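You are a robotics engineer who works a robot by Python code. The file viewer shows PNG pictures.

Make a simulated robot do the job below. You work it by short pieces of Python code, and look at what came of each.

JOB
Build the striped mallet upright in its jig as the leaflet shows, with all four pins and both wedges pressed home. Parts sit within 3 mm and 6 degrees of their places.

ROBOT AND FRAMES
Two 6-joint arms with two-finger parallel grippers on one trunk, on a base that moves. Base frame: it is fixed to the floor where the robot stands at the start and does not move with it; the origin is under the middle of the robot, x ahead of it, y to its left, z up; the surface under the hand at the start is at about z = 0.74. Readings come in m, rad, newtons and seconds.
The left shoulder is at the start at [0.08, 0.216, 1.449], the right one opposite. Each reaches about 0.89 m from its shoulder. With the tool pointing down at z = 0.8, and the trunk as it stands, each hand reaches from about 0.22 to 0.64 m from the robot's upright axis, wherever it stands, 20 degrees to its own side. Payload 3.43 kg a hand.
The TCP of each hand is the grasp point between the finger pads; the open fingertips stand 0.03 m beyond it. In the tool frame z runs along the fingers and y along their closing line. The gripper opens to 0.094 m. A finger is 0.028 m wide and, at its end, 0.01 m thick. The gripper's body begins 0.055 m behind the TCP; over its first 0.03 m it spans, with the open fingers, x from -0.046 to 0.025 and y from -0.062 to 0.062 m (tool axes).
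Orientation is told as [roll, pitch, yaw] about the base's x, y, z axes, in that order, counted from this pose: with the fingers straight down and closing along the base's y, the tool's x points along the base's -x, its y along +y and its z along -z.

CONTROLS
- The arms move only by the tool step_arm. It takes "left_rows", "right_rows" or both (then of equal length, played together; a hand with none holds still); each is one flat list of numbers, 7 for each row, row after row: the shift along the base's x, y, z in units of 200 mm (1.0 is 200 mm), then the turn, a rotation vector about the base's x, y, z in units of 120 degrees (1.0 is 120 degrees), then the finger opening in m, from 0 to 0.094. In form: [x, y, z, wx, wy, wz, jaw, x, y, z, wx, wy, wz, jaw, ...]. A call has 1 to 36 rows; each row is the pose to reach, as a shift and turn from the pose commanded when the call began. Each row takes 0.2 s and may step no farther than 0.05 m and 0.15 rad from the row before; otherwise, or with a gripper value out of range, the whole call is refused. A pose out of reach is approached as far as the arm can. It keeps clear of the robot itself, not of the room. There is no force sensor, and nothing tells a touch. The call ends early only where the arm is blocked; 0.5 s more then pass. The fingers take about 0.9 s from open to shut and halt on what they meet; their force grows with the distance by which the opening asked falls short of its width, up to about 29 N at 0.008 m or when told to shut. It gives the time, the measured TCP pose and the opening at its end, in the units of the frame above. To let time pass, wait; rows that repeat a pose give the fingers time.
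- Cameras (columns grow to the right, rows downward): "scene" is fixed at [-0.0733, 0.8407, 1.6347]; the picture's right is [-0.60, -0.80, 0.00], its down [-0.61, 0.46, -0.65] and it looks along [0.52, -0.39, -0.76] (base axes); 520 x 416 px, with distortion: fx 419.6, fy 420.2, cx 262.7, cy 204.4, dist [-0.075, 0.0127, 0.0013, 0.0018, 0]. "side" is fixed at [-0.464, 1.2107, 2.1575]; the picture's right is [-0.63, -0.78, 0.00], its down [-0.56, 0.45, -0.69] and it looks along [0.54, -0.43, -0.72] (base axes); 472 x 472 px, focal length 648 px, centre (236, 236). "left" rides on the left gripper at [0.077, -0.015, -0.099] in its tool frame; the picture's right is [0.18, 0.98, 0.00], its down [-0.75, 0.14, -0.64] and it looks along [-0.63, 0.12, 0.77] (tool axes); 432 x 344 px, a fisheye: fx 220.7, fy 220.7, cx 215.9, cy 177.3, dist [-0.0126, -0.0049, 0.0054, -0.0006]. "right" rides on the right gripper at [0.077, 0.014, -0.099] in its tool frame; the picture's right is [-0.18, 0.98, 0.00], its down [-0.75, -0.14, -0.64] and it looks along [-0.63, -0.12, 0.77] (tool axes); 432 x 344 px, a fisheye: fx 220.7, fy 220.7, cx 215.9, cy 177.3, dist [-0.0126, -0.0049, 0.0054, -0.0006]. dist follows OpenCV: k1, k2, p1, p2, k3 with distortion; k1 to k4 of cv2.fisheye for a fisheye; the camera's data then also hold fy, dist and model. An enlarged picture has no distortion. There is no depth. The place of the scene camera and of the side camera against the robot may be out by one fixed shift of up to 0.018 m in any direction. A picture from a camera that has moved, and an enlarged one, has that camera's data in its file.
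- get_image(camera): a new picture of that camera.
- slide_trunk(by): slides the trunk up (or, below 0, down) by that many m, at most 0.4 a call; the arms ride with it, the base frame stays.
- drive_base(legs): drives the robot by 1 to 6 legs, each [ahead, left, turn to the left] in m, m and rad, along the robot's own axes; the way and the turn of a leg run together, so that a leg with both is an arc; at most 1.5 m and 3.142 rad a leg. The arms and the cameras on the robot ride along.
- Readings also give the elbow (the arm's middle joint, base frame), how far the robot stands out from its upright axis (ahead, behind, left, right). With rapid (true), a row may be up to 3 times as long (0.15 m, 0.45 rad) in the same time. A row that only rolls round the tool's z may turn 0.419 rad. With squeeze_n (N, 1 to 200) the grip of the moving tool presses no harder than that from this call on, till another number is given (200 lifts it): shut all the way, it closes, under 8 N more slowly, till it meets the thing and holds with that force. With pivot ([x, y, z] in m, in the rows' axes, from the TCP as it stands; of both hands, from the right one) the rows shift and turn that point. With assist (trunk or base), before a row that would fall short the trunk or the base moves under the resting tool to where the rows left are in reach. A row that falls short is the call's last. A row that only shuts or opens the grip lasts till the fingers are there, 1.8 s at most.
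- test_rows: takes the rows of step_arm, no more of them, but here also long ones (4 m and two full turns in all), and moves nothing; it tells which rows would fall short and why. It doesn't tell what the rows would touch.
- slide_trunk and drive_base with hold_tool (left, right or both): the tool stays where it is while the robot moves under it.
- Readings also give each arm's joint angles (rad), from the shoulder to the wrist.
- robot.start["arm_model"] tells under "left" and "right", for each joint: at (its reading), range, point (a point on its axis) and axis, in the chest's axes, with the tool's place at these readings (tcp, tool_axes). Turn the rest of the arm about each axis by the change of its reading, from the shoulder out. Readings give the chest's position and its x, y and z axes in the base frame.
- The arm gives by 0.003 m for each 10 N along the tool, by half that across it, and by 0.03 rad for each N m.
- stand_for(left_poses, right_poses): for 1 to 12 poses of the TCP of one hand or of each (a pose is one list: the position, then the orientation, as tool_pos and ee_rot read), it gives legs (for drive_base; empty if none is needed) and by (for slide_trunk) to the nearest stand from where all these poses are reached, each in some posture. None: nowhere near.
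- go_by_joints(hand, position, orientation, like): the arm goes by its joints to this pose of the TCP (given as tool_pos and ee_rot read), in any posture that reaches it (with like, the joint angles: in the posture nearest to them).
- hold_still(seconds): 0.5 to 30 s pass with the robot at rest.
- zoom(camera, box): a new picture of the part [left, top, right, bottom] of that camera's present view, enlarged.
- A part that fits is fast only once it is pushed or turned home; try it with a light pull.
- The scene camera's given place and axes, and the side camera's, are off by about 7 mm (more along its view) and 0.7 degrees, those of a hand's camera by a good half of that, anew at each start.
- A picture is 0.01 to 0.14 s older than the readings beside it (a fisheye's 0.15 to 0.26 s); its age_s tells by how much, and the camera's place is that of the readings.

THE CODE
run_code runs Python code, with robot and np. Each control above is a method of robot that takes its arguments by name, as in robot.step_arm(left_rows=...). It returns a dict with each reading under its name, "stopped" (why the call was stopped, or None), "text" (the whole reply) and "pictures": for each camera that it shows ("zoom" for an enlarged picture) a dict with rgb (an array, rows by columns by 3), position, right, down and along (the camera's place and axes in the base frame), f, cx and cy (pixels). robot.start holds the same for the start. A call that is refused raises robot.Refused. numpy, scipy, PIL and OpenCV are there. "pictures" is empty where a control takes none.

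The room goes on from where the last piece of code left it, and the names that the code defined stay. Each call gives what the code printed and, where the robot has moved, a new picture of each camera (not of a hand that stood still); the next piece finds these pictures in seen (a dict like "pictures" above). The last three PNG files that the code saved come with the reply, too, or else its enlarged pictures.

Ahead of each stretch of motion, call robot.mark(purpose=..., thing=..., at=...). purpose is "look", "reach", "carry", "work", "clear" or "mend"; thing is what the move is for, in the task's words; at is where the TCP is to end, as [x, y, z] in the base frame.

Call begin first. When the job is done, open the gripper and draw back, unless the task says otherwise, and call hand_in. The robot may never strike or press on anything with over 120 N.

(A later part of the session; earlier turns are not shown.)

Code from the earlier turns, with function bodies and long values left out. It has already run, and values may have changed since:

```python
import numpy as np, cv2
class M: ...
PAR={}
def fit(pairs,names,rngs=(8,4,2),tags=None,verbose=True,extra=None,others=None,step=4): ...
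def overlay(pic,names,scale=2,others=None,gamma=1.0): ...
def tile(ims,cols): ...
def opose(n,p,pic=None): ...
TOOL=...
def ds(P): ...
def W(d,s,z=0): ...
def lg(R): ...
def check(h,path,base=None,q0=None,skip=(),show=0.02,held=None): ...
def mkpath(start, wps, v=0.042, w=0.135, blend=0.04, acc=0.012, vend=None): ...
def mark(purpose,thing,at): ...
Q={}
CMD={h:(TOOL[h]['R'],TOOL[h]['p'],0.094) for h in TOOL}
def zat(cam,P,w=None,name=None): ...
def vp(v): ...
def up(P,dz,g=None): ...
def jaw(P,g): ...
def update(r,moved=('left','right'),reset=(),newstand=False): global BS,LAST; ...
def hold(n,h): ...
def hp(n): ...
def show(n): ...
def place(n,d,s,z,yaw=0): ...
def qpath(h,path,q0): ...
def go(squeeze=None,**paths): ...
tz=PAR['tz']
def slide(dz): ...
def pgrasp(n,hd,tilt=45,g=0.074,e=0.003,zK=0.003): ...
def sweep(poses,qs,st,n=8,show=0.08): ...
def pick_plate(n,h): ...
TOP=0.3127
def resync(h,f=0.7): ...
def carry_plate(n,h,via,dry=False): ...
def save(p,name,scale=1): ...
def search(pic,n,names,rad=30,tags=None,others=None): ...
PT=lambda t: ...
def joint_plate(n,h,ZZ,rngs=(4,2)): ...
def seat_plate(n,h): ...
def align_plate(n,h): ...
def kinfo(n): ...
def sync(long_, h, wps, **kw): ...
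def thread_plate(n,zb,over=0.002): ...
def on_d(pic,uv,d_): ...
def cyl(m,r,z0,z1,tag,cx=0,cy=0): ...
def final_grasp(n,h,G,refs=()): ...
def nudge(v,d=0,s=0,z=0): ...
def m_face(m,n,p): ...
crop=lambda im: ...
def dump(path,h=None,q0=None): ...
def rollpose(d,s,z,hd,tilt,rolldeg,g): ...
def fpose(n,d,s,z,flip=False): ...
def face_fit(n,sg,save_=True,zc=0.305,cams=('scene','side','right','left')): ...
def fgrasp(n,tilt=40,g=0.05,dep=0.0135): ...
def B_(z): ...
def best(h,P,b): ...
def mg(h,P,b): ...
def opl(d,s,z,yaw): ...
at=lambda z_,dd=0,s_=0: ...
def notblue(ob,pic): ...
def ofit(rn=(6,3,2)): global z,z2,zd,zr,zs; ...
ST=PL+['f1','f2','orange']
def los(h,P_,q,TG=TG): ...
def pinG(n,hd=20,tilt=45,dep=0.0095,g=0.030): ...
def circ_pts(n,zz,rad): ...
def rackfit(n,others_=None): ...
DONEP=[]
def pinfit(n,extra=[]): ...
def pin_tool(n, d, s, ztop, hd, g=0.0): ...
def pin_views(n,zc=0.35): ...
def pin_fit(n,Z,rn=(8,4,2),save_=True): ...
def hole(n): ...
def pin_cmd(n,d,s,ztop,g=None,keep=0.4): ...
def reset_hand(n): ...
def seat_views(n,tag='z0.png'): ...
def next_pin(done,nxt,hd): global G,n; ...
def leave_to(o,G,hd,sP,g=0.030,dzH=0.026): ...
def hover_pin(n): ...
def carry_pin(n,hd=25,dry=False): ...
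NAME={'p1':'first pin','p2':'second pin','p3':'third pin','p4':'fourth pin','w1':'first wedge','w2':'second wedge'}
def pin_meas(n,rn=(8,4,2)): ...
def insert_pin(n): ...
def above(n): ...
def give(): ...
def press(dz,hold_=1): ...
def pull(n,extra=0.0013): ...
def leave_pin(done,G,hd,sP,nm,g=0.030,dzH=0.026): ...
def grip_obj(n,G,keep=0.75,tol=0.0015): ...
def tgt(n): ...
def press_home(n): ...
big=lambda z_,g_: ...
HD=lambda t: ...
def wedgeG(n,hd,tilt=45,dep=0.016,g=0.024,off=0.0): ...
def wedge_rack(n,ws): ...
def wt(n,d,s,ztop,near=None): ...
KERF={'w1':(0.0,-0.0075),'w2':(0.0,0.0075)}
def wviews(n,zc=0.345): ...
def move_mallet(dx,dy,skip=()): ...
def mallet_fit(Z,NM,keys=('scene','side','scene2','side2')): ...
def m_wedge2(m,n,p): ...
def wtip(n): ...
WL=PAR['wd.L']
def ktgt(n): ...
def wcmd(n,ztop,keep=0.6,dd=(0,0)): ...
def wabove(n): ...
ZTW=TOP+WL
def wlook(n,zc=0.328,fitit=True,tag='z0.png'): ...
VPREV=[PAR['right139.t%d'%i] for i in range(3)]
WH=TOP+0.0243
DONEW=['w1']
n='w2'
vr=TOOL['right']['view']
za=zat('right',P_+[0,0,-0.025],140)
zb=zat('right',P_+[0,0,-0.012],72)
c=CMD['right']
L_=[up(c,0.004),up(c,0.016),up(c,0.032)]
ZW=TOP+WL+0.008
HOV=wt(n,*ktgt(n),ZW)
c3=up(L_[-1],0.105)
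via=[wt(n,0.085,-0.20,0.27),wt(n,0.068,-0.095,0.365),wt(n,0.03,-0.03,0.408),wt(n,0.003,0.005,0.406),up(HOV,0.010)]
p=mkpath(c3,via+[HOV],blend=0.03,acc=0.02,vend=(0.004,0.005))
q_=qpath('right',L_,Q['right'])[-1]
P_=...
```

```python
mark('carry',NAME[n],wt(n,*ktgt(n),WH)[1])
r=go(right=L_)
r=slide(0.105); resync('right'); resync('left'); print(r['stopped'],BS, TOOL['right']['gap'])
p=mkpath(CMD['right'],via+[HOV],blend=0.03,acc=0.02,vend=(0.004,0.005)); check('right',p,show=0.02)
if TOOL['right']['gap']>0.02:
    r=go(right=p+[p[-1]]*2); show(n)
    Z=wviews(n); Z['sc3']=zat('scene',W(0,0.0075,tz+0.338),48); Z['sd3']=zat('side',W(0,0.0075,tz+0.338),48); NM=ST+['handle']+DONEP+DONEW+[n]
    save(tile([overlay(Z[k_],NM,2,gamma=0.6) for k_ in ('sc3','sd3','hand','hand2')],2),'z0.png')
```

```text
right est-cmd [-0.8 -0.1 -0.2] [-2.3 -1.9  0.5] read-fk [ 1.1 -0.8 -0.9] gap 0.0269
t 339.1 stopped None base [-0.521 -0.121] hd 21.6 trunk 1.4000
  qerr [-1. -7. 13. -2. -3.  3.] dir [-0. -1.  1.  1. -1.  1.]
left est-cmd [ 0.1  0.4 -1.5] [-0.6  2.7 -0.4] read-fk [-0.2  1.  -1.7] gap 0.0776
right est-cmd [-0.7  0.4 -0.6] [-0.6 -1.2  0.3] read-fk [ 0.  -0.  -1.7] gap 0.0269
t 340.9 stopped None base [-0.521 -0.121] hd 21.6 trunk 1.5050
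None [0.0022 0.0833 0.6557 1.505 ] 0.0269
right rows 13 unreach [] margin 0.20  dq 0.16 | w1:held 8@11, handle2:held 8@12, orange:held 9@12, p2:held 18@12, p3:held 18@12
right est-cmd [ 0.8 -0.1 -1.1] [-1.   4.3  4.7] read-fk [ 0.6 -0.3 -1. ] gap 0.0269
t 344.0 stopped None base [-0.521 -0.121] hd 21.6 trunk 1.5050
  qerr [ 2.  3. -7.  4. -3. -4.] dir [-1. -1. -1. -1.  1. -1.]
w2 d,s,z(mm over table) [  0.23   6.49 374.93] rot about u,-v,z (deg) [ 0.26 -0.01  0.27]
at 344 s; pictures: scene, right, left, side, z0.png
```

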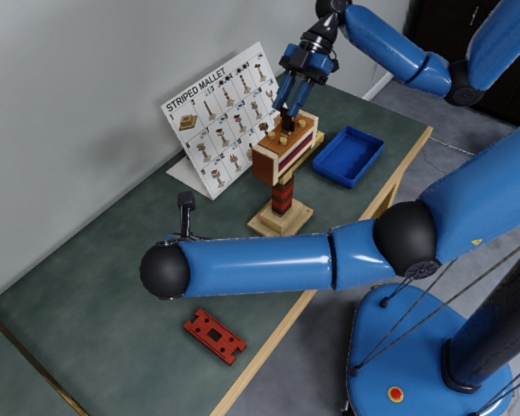

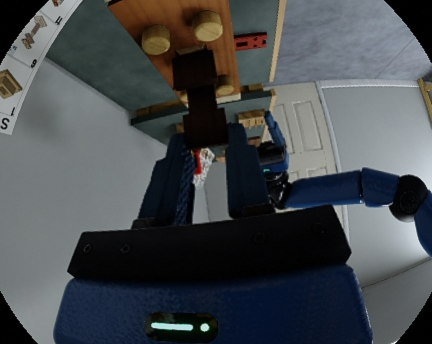

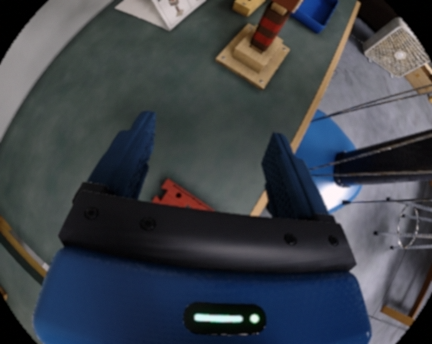

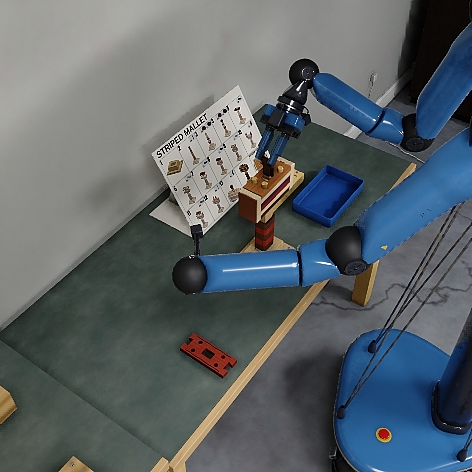

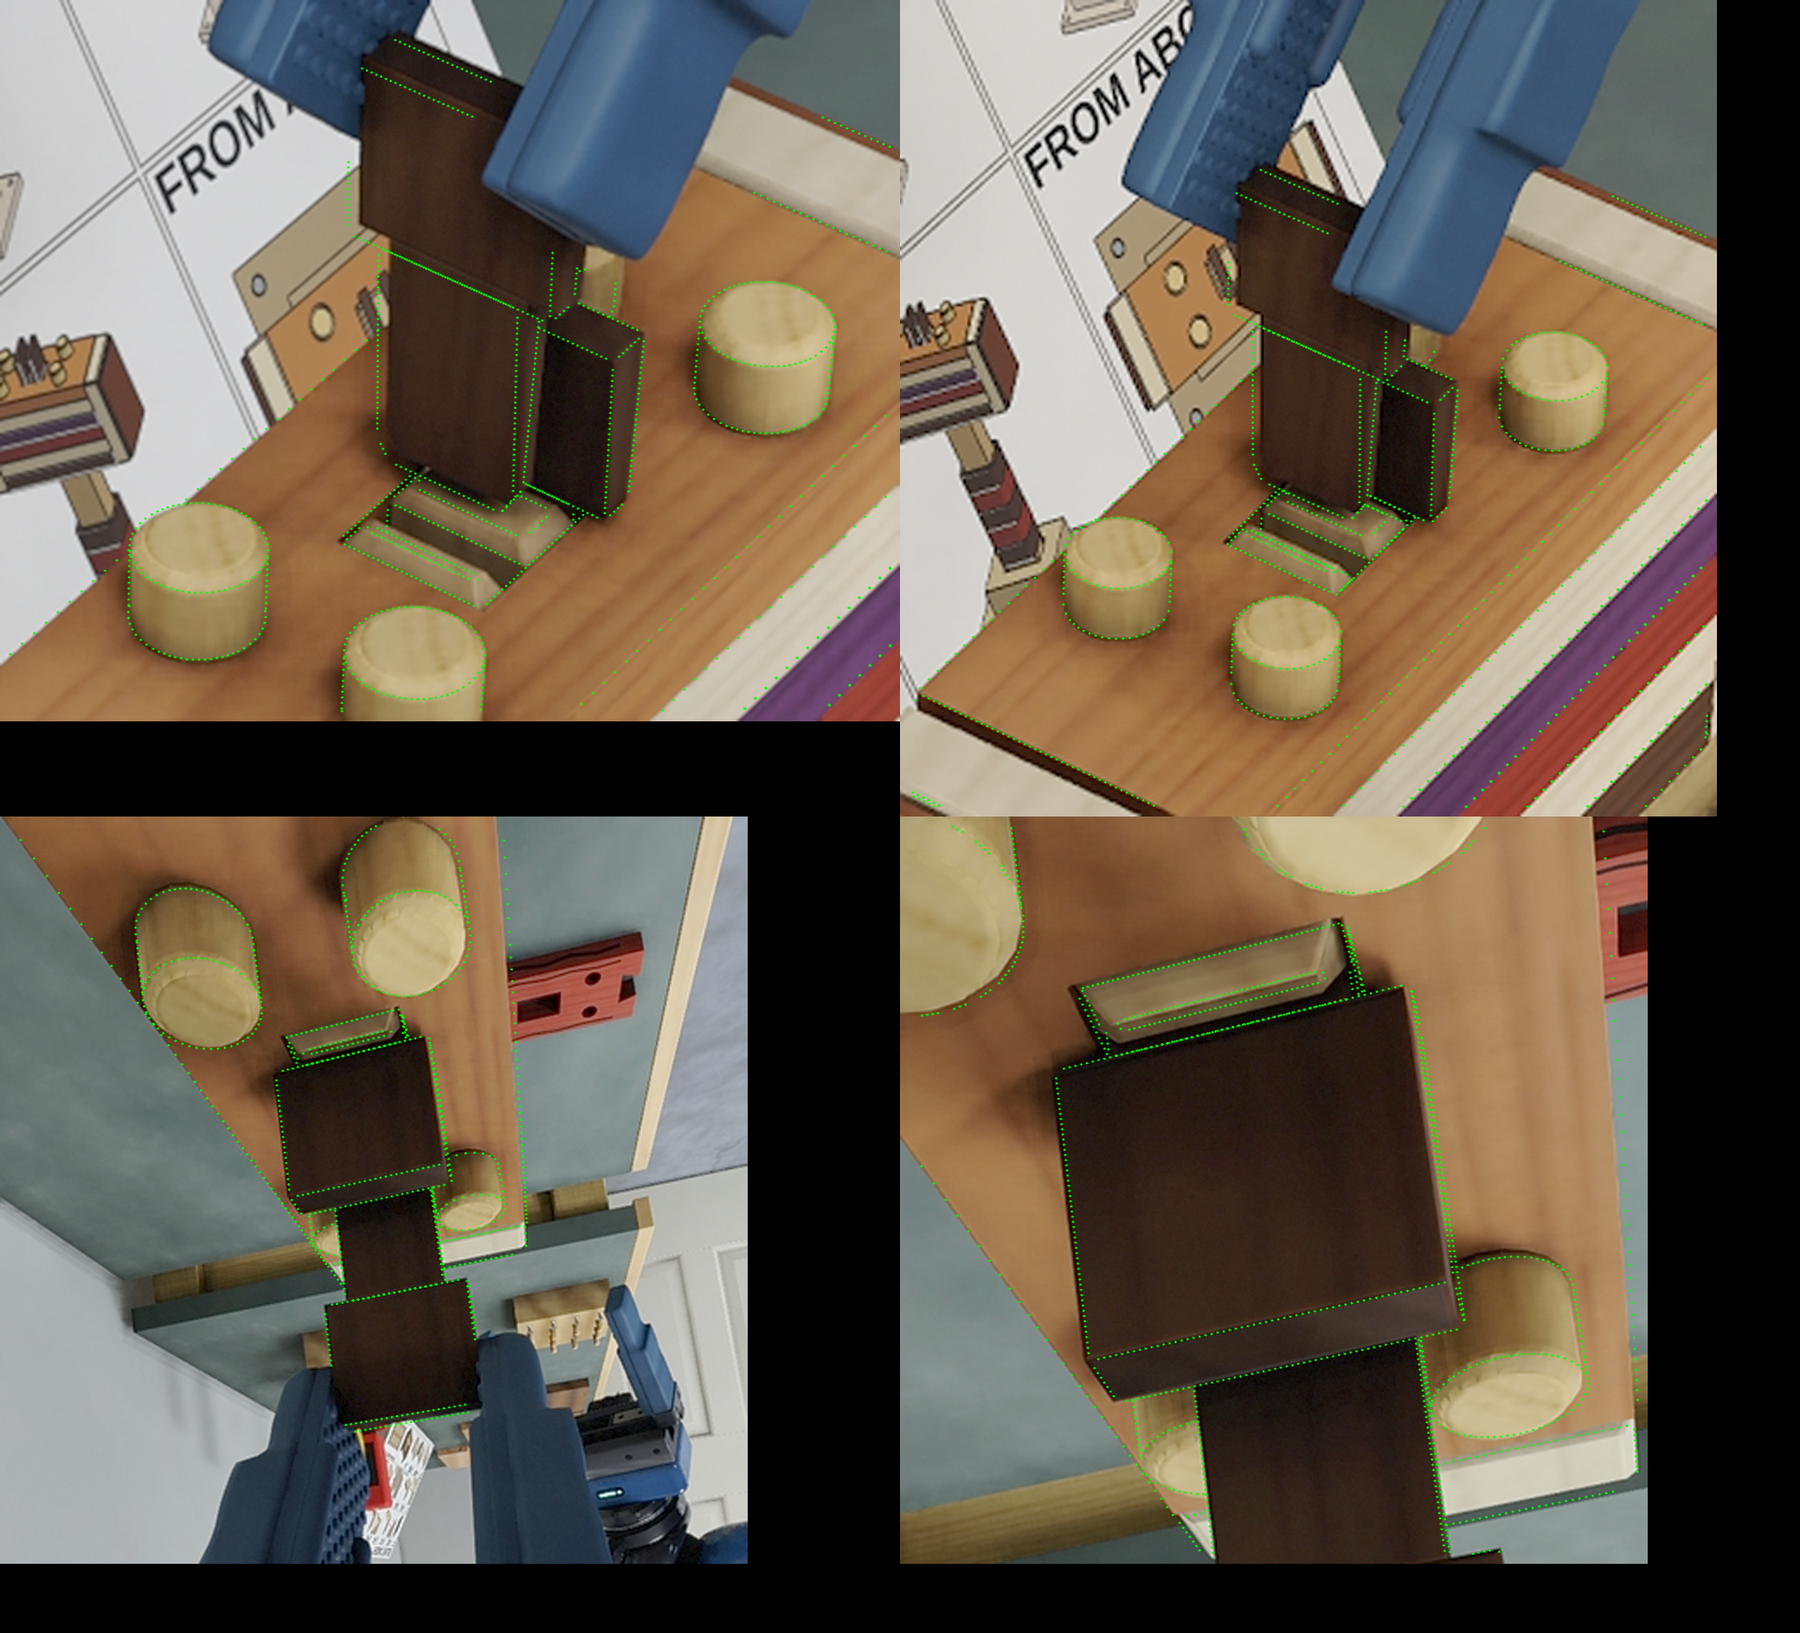

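```python
vr=TOOL['right']['view']
fit([(Z[k_],'w1') for k_ in ('sc3','sd3')],['w1.x','w1.y'],rngs=(4,2),others=NM,verbose=False); show('w1')
fit([(Z[k_],'orange') for k_ in ('sc3','sd3','scene','side')],['orange.x','orange.y'],rngs=(4,2),others=NM,verbose=False); show('orange')
fit([(Z[k_],'handle') for k_ in ('scene2','side2')],['handle.x','handle.y'],rngs=(4,2),others=NM,verbose=False); show('handle')
mal=[(Z['hand'],'orange'),(Z['hand2'],'orange'),(Z['hand'],'w1'),(Z['hand2'],'w1')]+[(Z['hand'],k) for k in DONEP]
fit(mal,vp(vr),rngs=(8,4,2),others=NM); show(n)
Z['head']=zat('right',opose(n,PAR)[1]+[0,0,-0.018],80)
fit(mal+[(z_,n) for z_ in Z.values()],vp(vr)+hp(n),rngs=(10,6,3,2),others=NM); show(n); wtip(n)
save(tile([overlay(Z[k_],NM,2,gamma=0.55) for k_ in ('sc3','sd3','head','hand2')],2),'z0.png')
```

```text
w1 d,s,z(mm over table) [ -0.28  -8.24 337.  ] rot about u,-v,z (deg) [0. 0. 0.]
orange d,s,z(mm over table) [ -0.27  -0.84 297.5 ] rot about u,-v,z (deg) [0. 0. 0.]
handle d,s,z(mm over table) [-0.39 -0.59 12.2 ] rot about u,-v,z (deg) [0. 0. 0.]
right154.t0=-0.32(0.03) right154.t1=-1.19(0.04) right154.t2=0.66(0.03) right154.r0=3.34(0.36) right154.r1=-1.17(0.45) right154.r2=-2.58(0.32)
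right/orange 134/134 med 0.31; right/orange 149/151 med 0.46; right/w1 130/131 med 0.42; right/w1 315/326 med 0.35; right/p1 62/68 med 0.95; right/p2 12/12 med 0.33; right/p3 35/35 med 0.56; right/p4 71/74 med 0.57
w2 d,s,z(mm over table) [ -0.35   5.48 375.62] rot about u,-v,z (deg) [ 0.14 -0.18  0.12]
right154.t0=-0.24(0.03) right154.t1=-1.43(0.03) right154.t2=0.82(0.02) right154.r0=3.37(0.33) right154.r1=-0.77(0.35) right154.r2=-2.47(0.31) w2.ht0=0.11(0.04) w2.ht1=0.10(0.02) w2.ht2=-0.19(0.01) w2.hr0=-2.06(0.51) w2.hr1=1.99(0.66) w2.hr2=-13.15(1.20)
right/orange 135/135 med 0.24; right/orange 146/150 med 0.31; right/w1 130/130 med 0.43; right/w1 315/325 med 0.53; right/p1 57/68 med 0.89; right/p2 12/12 med 0.29; right/p3 35/35 med 0.60; right/p4 76/76 med 0.76; scene/w2 137/137 med 0.38; side/w2 99/99 med 0.43; right/w2 124/125 med 0.25; scene/w2 226/228 med 0.42; side/w2 195/198 med 0.64; right/w2 90/91 med 0.46; scene/w2 205/207 med 0.52; side/w2 154/154 med 0.47; right/w2 334/336 med 0.28
w2 d,s,z(mm over table) [ -0.44   5.34 375.59] rot about u,-v,z (deg) [ 0.04 -0.07 -0.63]
tip - kerf (d,s) mm [-0.09 -1.5 ] tip above tenon 7.5  top - kerf [-0.05 -1.56] top above orange 64.1
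K in wedge frame [  1.3  -0.2 -13.4]
at 344 s; pictures: z0.png
```

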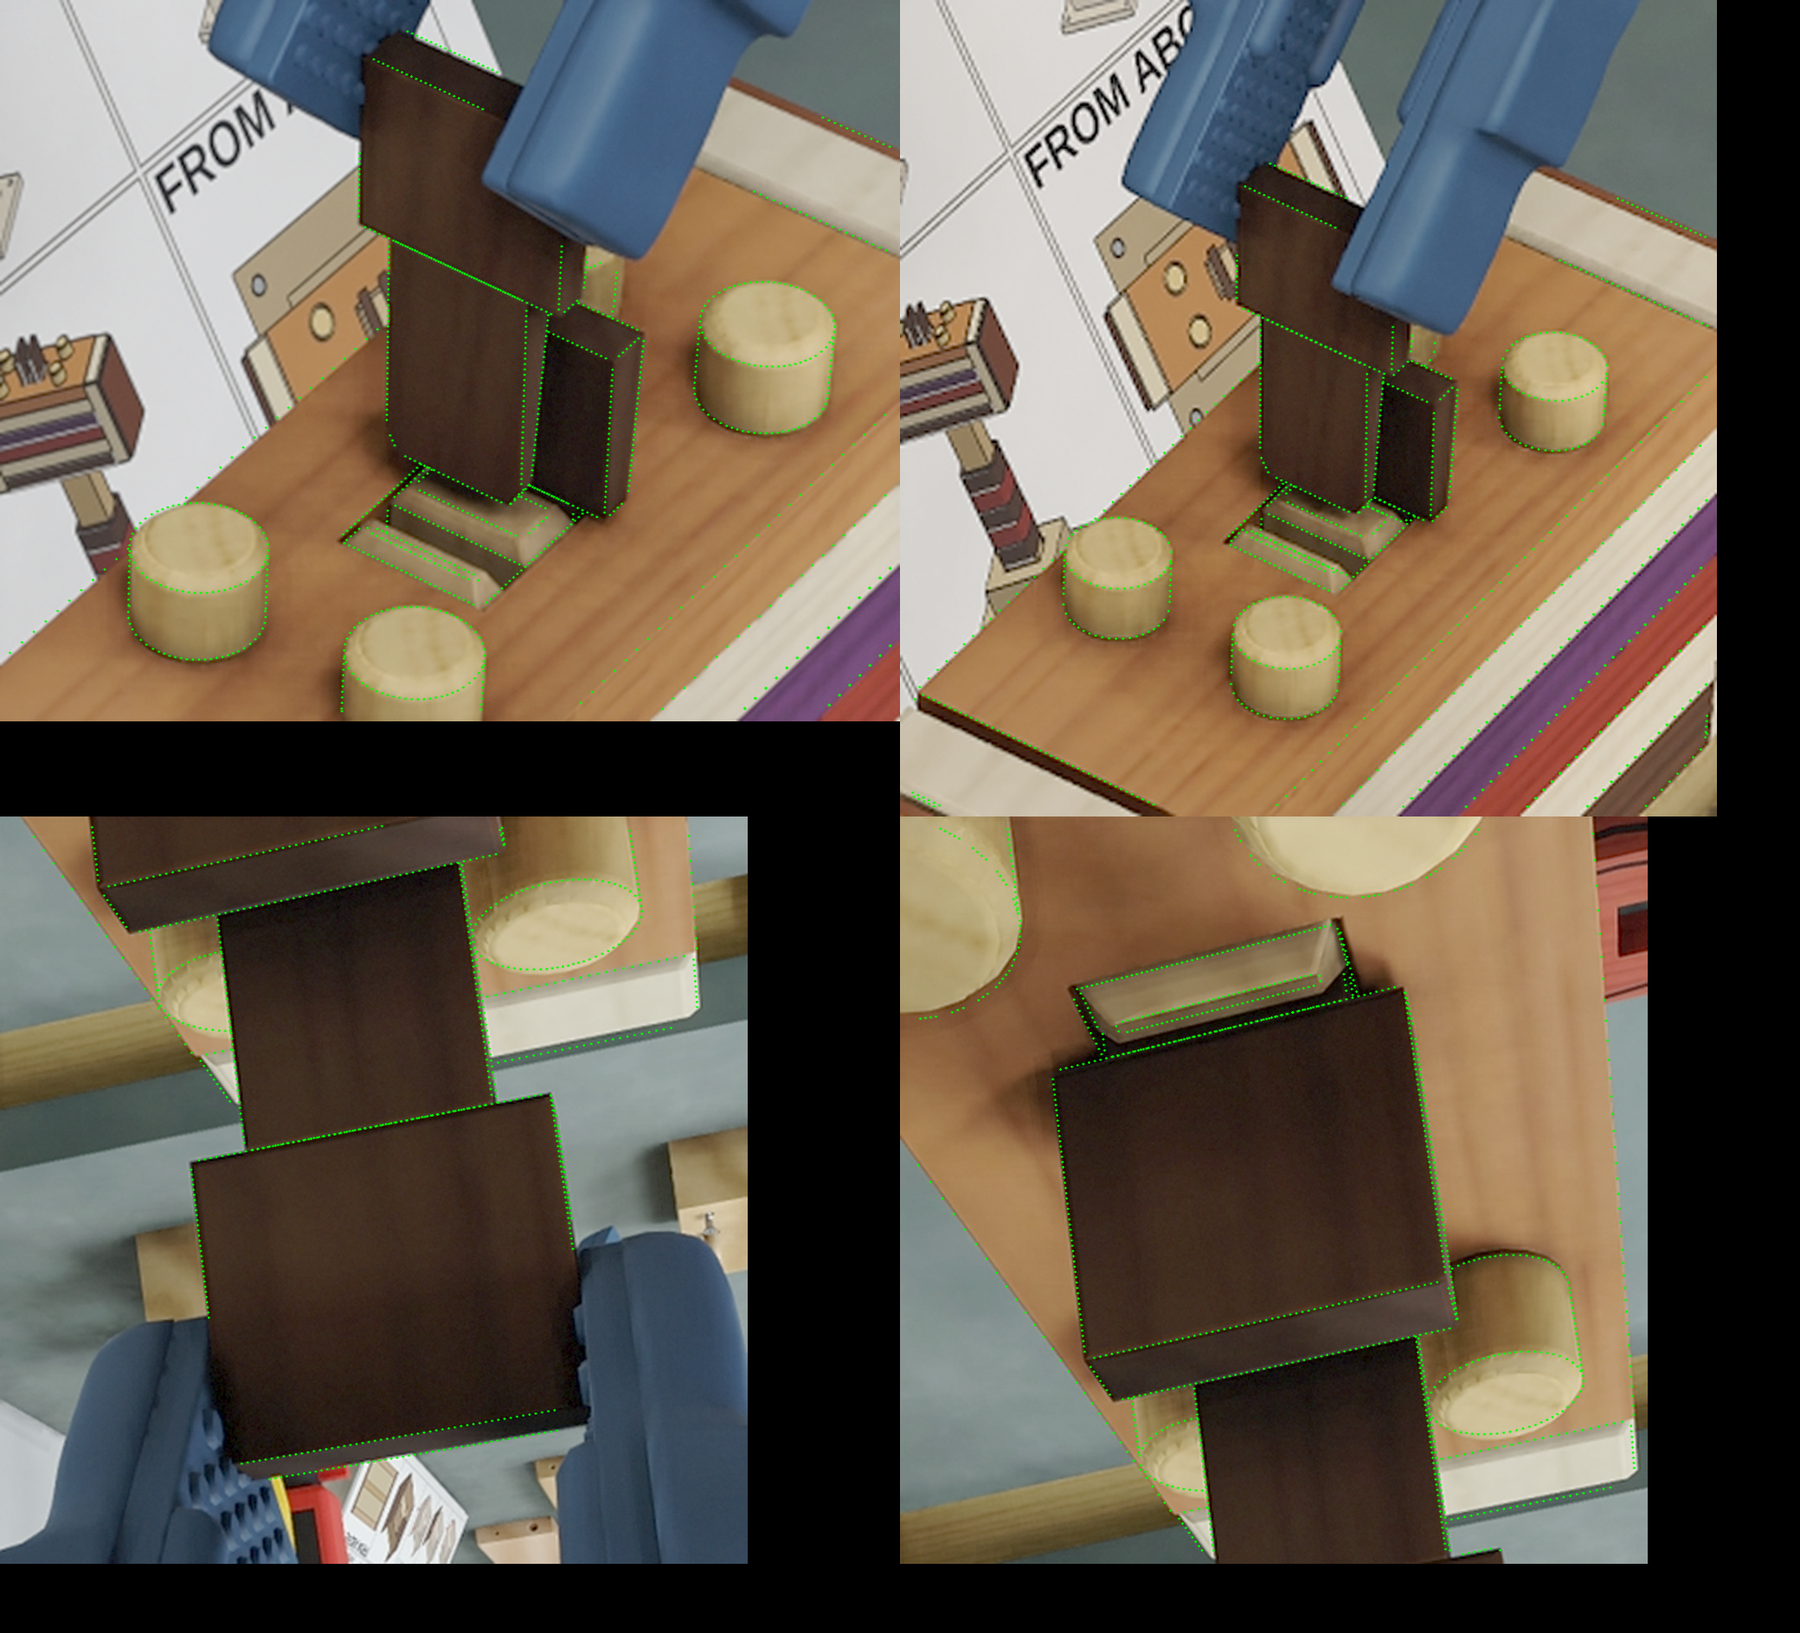

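```python
WHOME=WH
def wlook(n,zc=0.328,tag='z0.png'):
    d_,s_=KERF[n]; NM=ST+['handle']+DONEP+DONEW+[n]; vr=TOOL['right']['view']
    Z=dict(sc3=zat('scene',W(d_,s_,tz+zc),48),sd3=zat('side',W(d_,s_,tz+zc),48),hand=zat('right',W(d_,s_,tz+zc),170),hand2=zat('right',W(d_,s_,tz+TOP+0.02),80))
    for i in range(3): PAR[vr+'.t%d'%i]=VPREV[i]
    fit([(Z[k_],'w1') for k_ in ('sc3','sd3')],['w1.x','w1.y'],rngs=(4,2),others=NM,verbose=False); show('w1')
    fit([(Z[k_],n) for k_ in ('sc3','sd3')]+[(Z['hand'],'w1'),(Z['hand2'],'w1')],vp(vr),rngs=(8,4,2),others=NM,verbose=False); show(n); wtip(n)
    save(tile([overlay(Z[k_],NM,2,gamma=0.55) for k_ in ('sc3','sd3','hand','hand2')],2),tag); return Z
VPREV=[PAR[vr+'.t%d'%i] for i in range(3)]
p1_=[wcmd(n,ZTW+z_,keep=0.8) for z_ in (0.0055,0.0025,-0.001,-0.005,-0.009,-0.013)]
print([np.round((ds(x[1])-ds(CMD['right'][1]))*1000,1) for x in p1_], np.round(lg(p1_[0][0]@CMD['right'][0].T),4))
mark('work',NAME[n],wcmd(n,WHOME)[1])
r=go(right=p1_+[p1_[-1]]); print('above %.1f give %.1f'%(wabove(n)*1000,give()*1000))
Z=wlook(n,zc=0.332); print('above %.1f give %.1f'%(wabove(n)*1000,give()*1000))
```

```text
[array([ 0.3,  1.5, -2.3]), array([ 0.3,  1.5, -5.3]), array([ 0.3,  1.5, -8.8]), array([  0.3,   1.5, -12.8]), array([  0.3,   1.5, -16.8]), array([  0.3,   1.5, -20.8])] [-0.001  -0.001   0.0109]
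right est-cmd [ 0.2  0.6 -0.1] [-2.9  5.2  1.3] read-fk [ 0.4  0.3 -0.1] gap 0.0269
t 345.8 stopped None base [-0.521 -0.121] hd 21.6 trunk 1.5050
  qerr [-0.  4. -4.  1. -4.  3.] dir [-0.6 -1.  -1.  -0.5  1.  -1. ]
above 18.0 give -0.1
w1 d,s,z(mm over table) [ -1.11  -6.97 337.  ] rot about u,-v,z (deg) [0. 0. 0.]
w2 d,s,z(mm over table) [ -1.37   8.75 356.03] rot about u,-v,z (deg) [ 0.14  0.19 -0.22]
tip - kerf (d,s) mm [-1.12  1.66] tip above tenon -12.0  top - kerf [-0.98  1.84] top above orange 44.5
K in wedge frame [  1.3  -0.2 -13.4]
above 19.0 give -0.1
at 346 s; pictures: scene, right, side, z0.png
```

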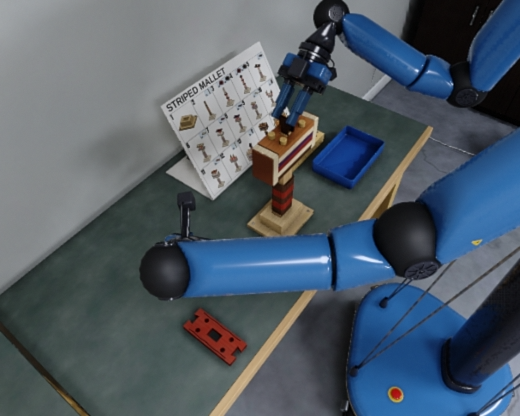

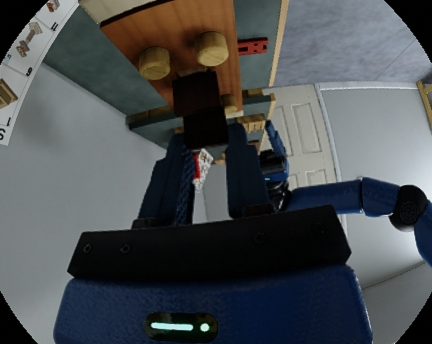

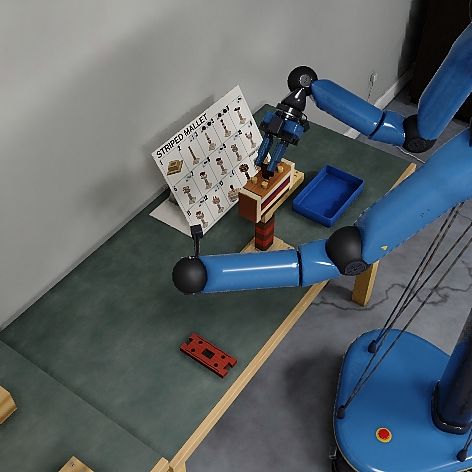

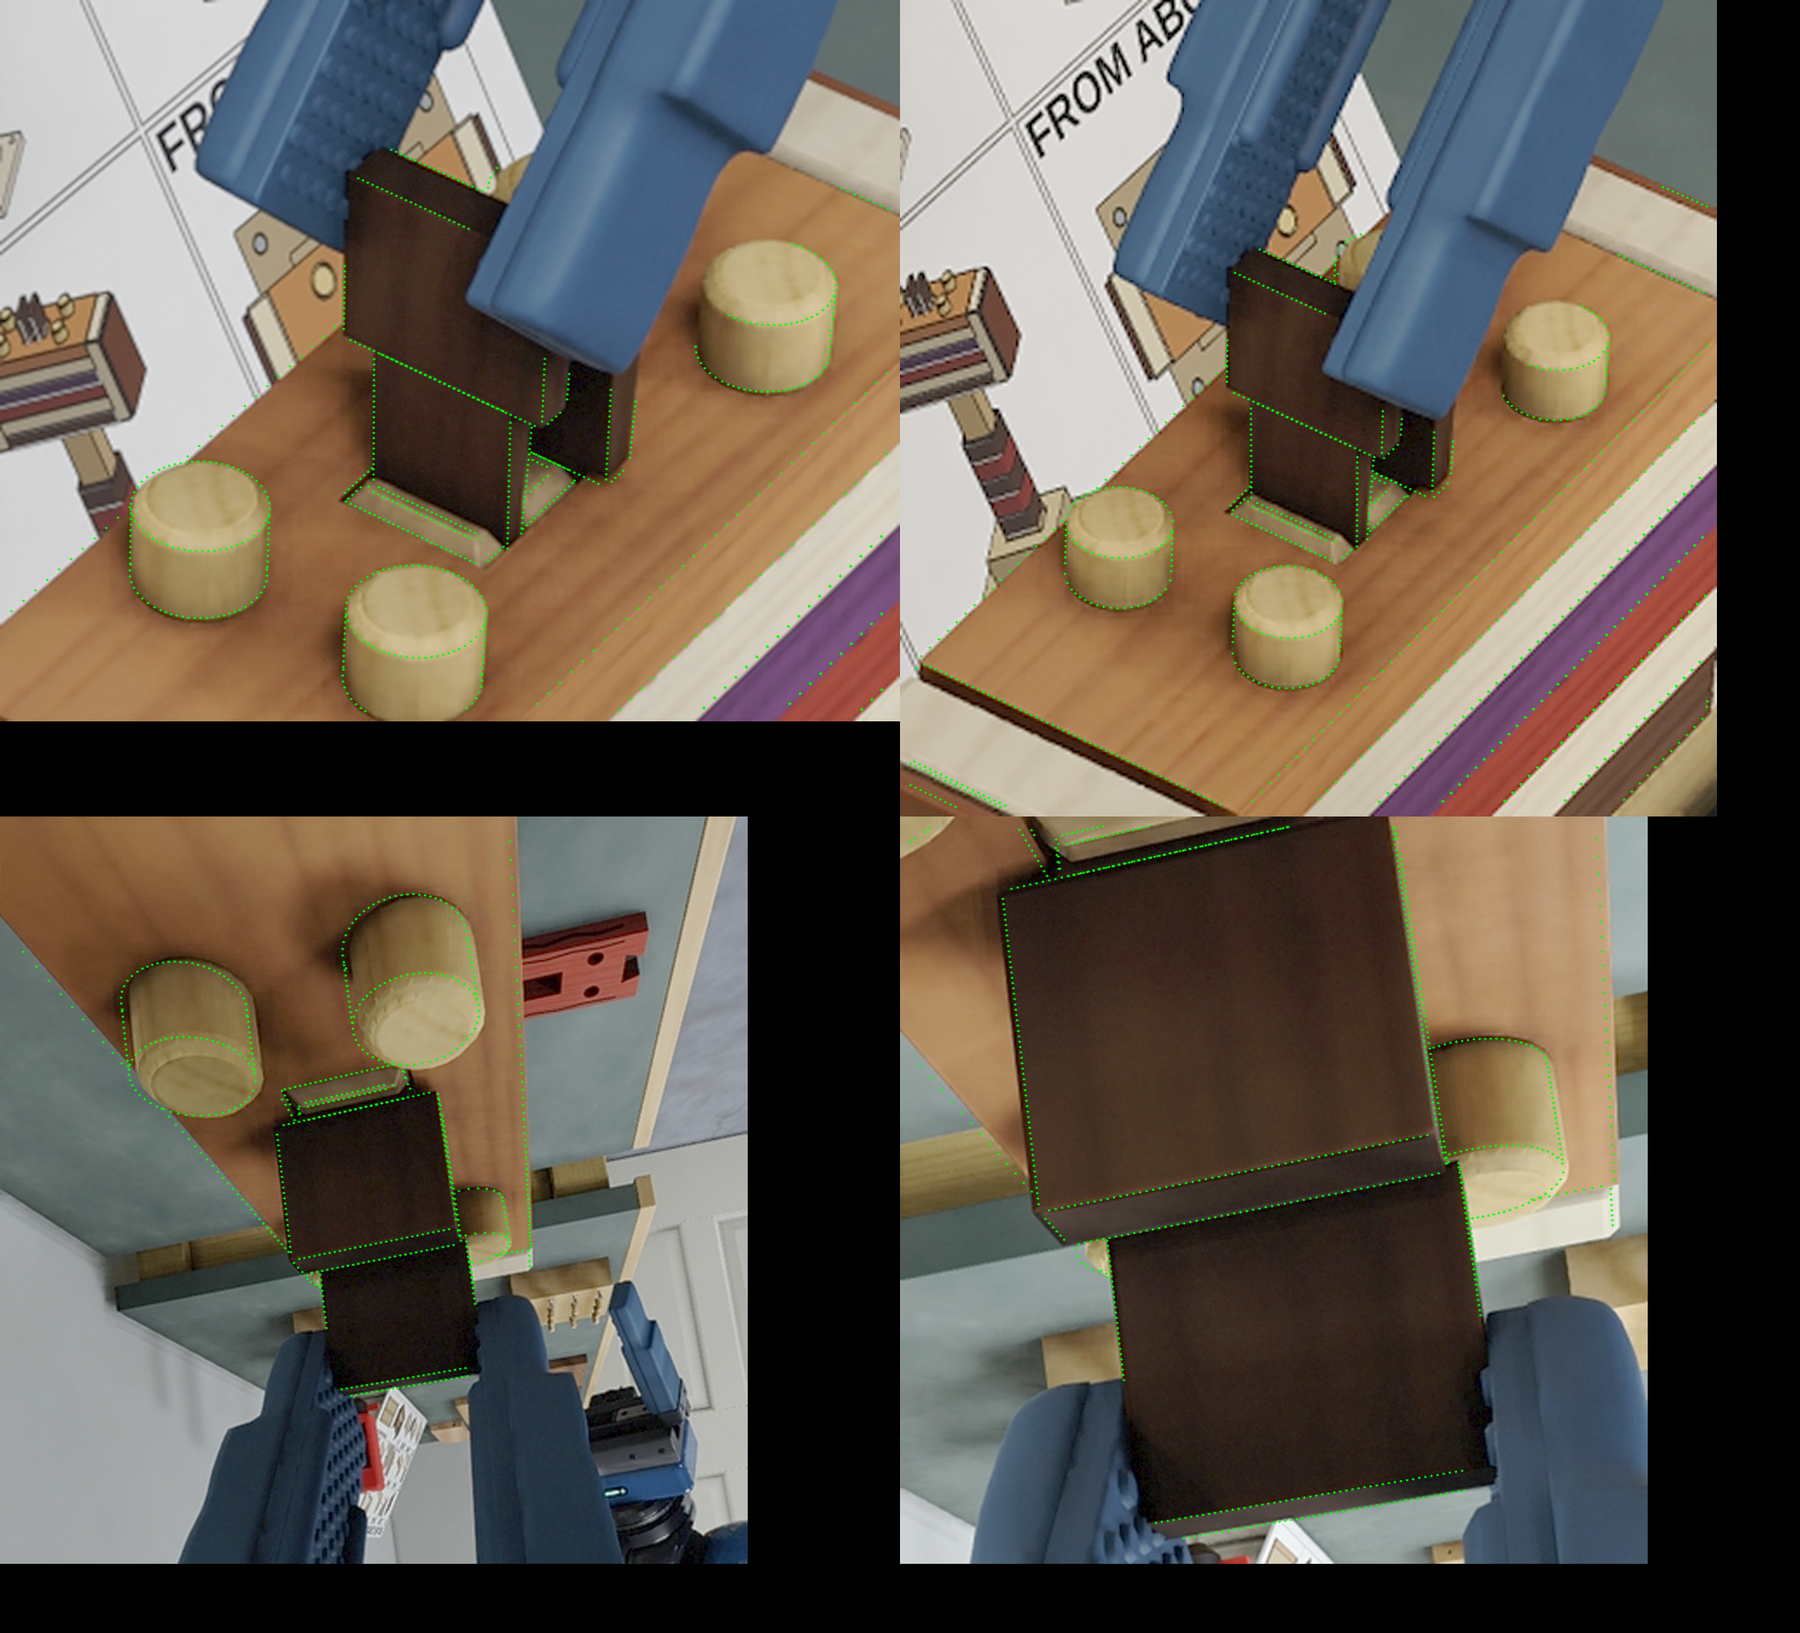

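```python
place('w1',-0.00028,-0.00824,WH)
def wfit(n,Z,tag='z0.png',hand=False):
    NM=ST+['handle']+DONEP+DONEW+[n]; vr=TOOL['right']['view']
    for i in range(3): PAR[vr+'.t%d'%i]=VPREV[i]; PAR[vr+'.r%d'%i]=0.0
    mal=[(Z['hand'],'orange'),(Z['hand'],'w1'),(Z['hand2'],'w1')]+[(Z['hand'],k) for k in DONEP]
    fit(mal,vp(vr),rngs=(8,4,2),others=NM,verbose=False)
    fit(mal+[(Z[k_],n) for k_ in ('sc3','sd3','hand','hand2')],vp(vr)+(hp(n) if hand else []),rngs=(6,3,2),others=NM,verbose=False); show(n); wtip(n)
    save(tile([overlay(Z[k_],NM,2,gamma=0.55) for k_ in ('sc3','sd3','hand','hand2')],2),tag)
def wlook(n,zc=0.328,hand=False):
    d_,s_=KERF[n]
    Z=dict(sc3=zat('scene',W(d_,s_,tz+zc),48),sd3=zat('side',W(d_,s_,tz+zc),48),hand=zat('right',W(d_,s_,tz+zc),170),hand2=zat('right',W(d_,s_,tz+TOP+0.018),80))
    wfit(n,Z,hand=hand); return Z
wfit(n,Z); print('above %.1f give %.1f'%(wabove(n)*1000,give()*1000))
```

```text
w2 d,s,z(mm over table) [ -0.81   8.22 355.65] rot about u,-v,z (deg) [ 0.11  0.51 -0.01]
tip - kerf (d,s) mm [-0.53  0.82] tip above tenon -12.4  top - kerf [-0.43  1.32] top above orange 44.1
K in wedge frame [  1.3  -0.2 -13.4]
above 18.6 give -0.1
at 346 s; pictures: z0.png
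```

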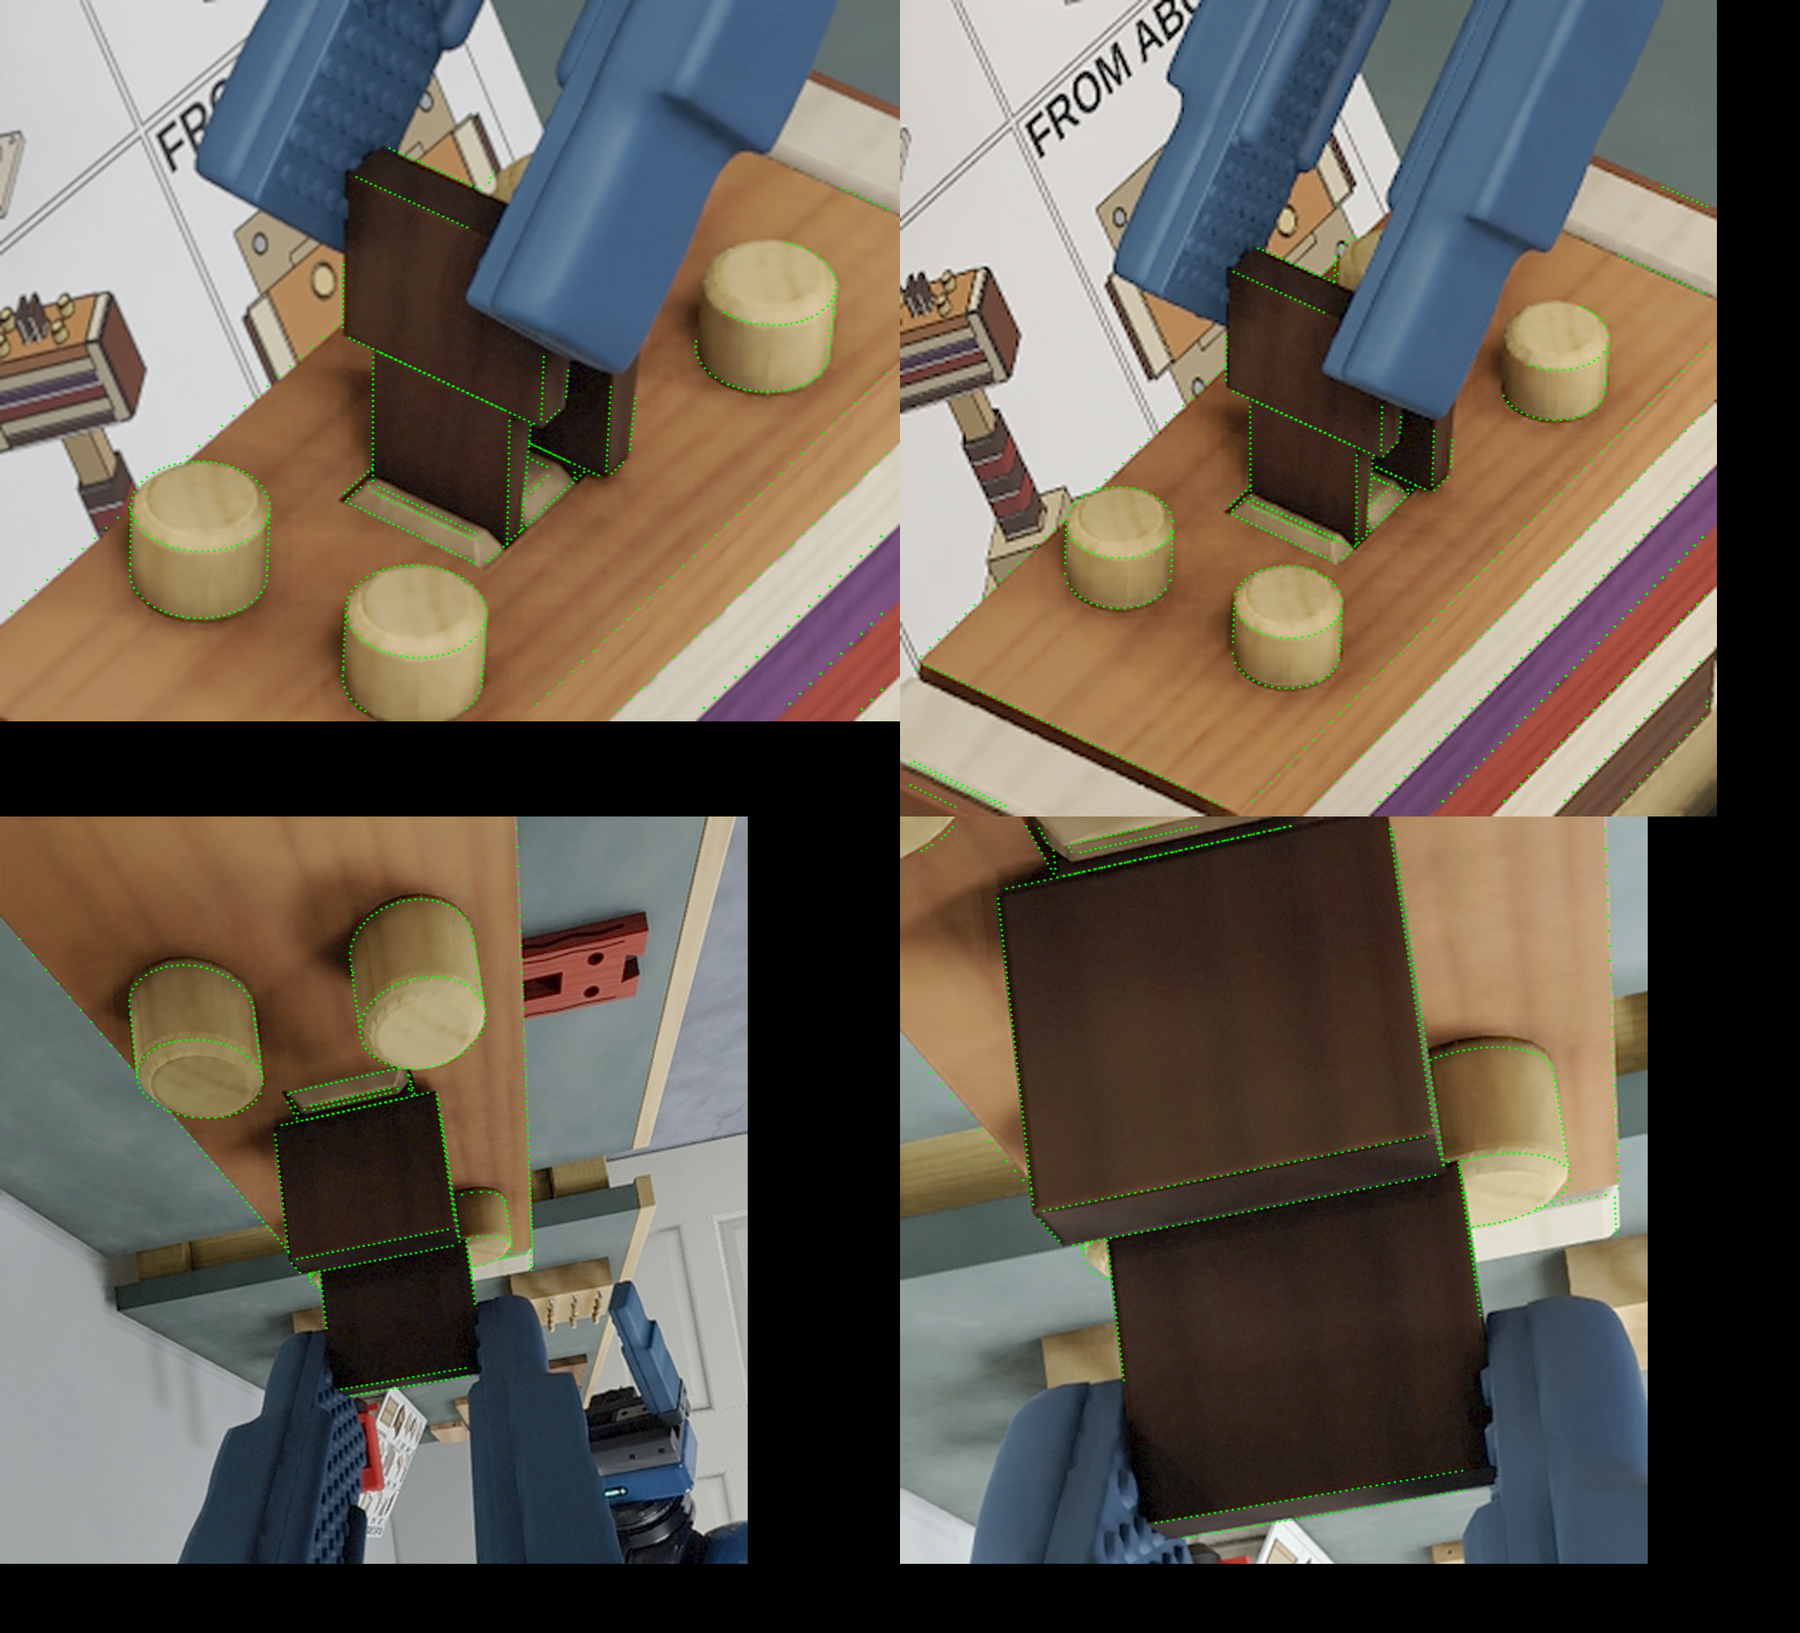

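```python
VPREV=[PAR[TOOL['right']['view']+'.t%d'%i] for i in range(3)]
p2_=[wcmd(n,WHOME+z_,keep=1.0,dd=(0,0.0002)) for z_ in (0.015,0.011,0.007,0.004,0.0015,-0.0005)]
print([np.round((ds(x[1])-ds(CMD['right'][1]))*1000,1) for x in p2_])
r=go(right=p2_+[p2_[-1]]); print('above %.1f give %.1f'%(wabove(n)*1000,give()*1000))
Z=wlook(n,zc=0.326); print('above %.1f give %.1f'%(wabove(n)*1000,give()*1000))
```

```text
[array([ 0.4, -1.3, -3.7]), array([ 0.4, -1.3, -7.7]), array([  0.4,  -1.3, -11.7]), array([  0.4,  -1.3, -14.7]), array([  0.4,  -1.3, -17.2]), array([  0.4,  -1.3, -19.2])]
right est-cmd [-0.1  0.4  1.3] [-2.9  1.1 -0.2] read-fk [1.  0.7 0.1] gap 0.0269
t 347.3 stopped None base [-0.521 -0.121] hd 21.6 trunk 1.5050
  qerr [-2.  2.  3. -2. -6.  6.] dir [ 1.  -1.  -1.   0.7  1.  -1. ]
above 0.3 give 1.3
w2 d,s,z(mm over table) [ -0.23   7.4  337.98] rot about u,-v,z (deg) [-0.21 -0.13 -0.04]
tip - kerf (d,s) mm [0.35 0.61] tip above tenon -30.1  top - kerf [0.15 0.49] top above orange 26.5
K in wedge frame [  1.3  -0.2 -13.4]
above 1.0 give 1.3
at 347 s; pictures: scene, right, side, z0.png
```

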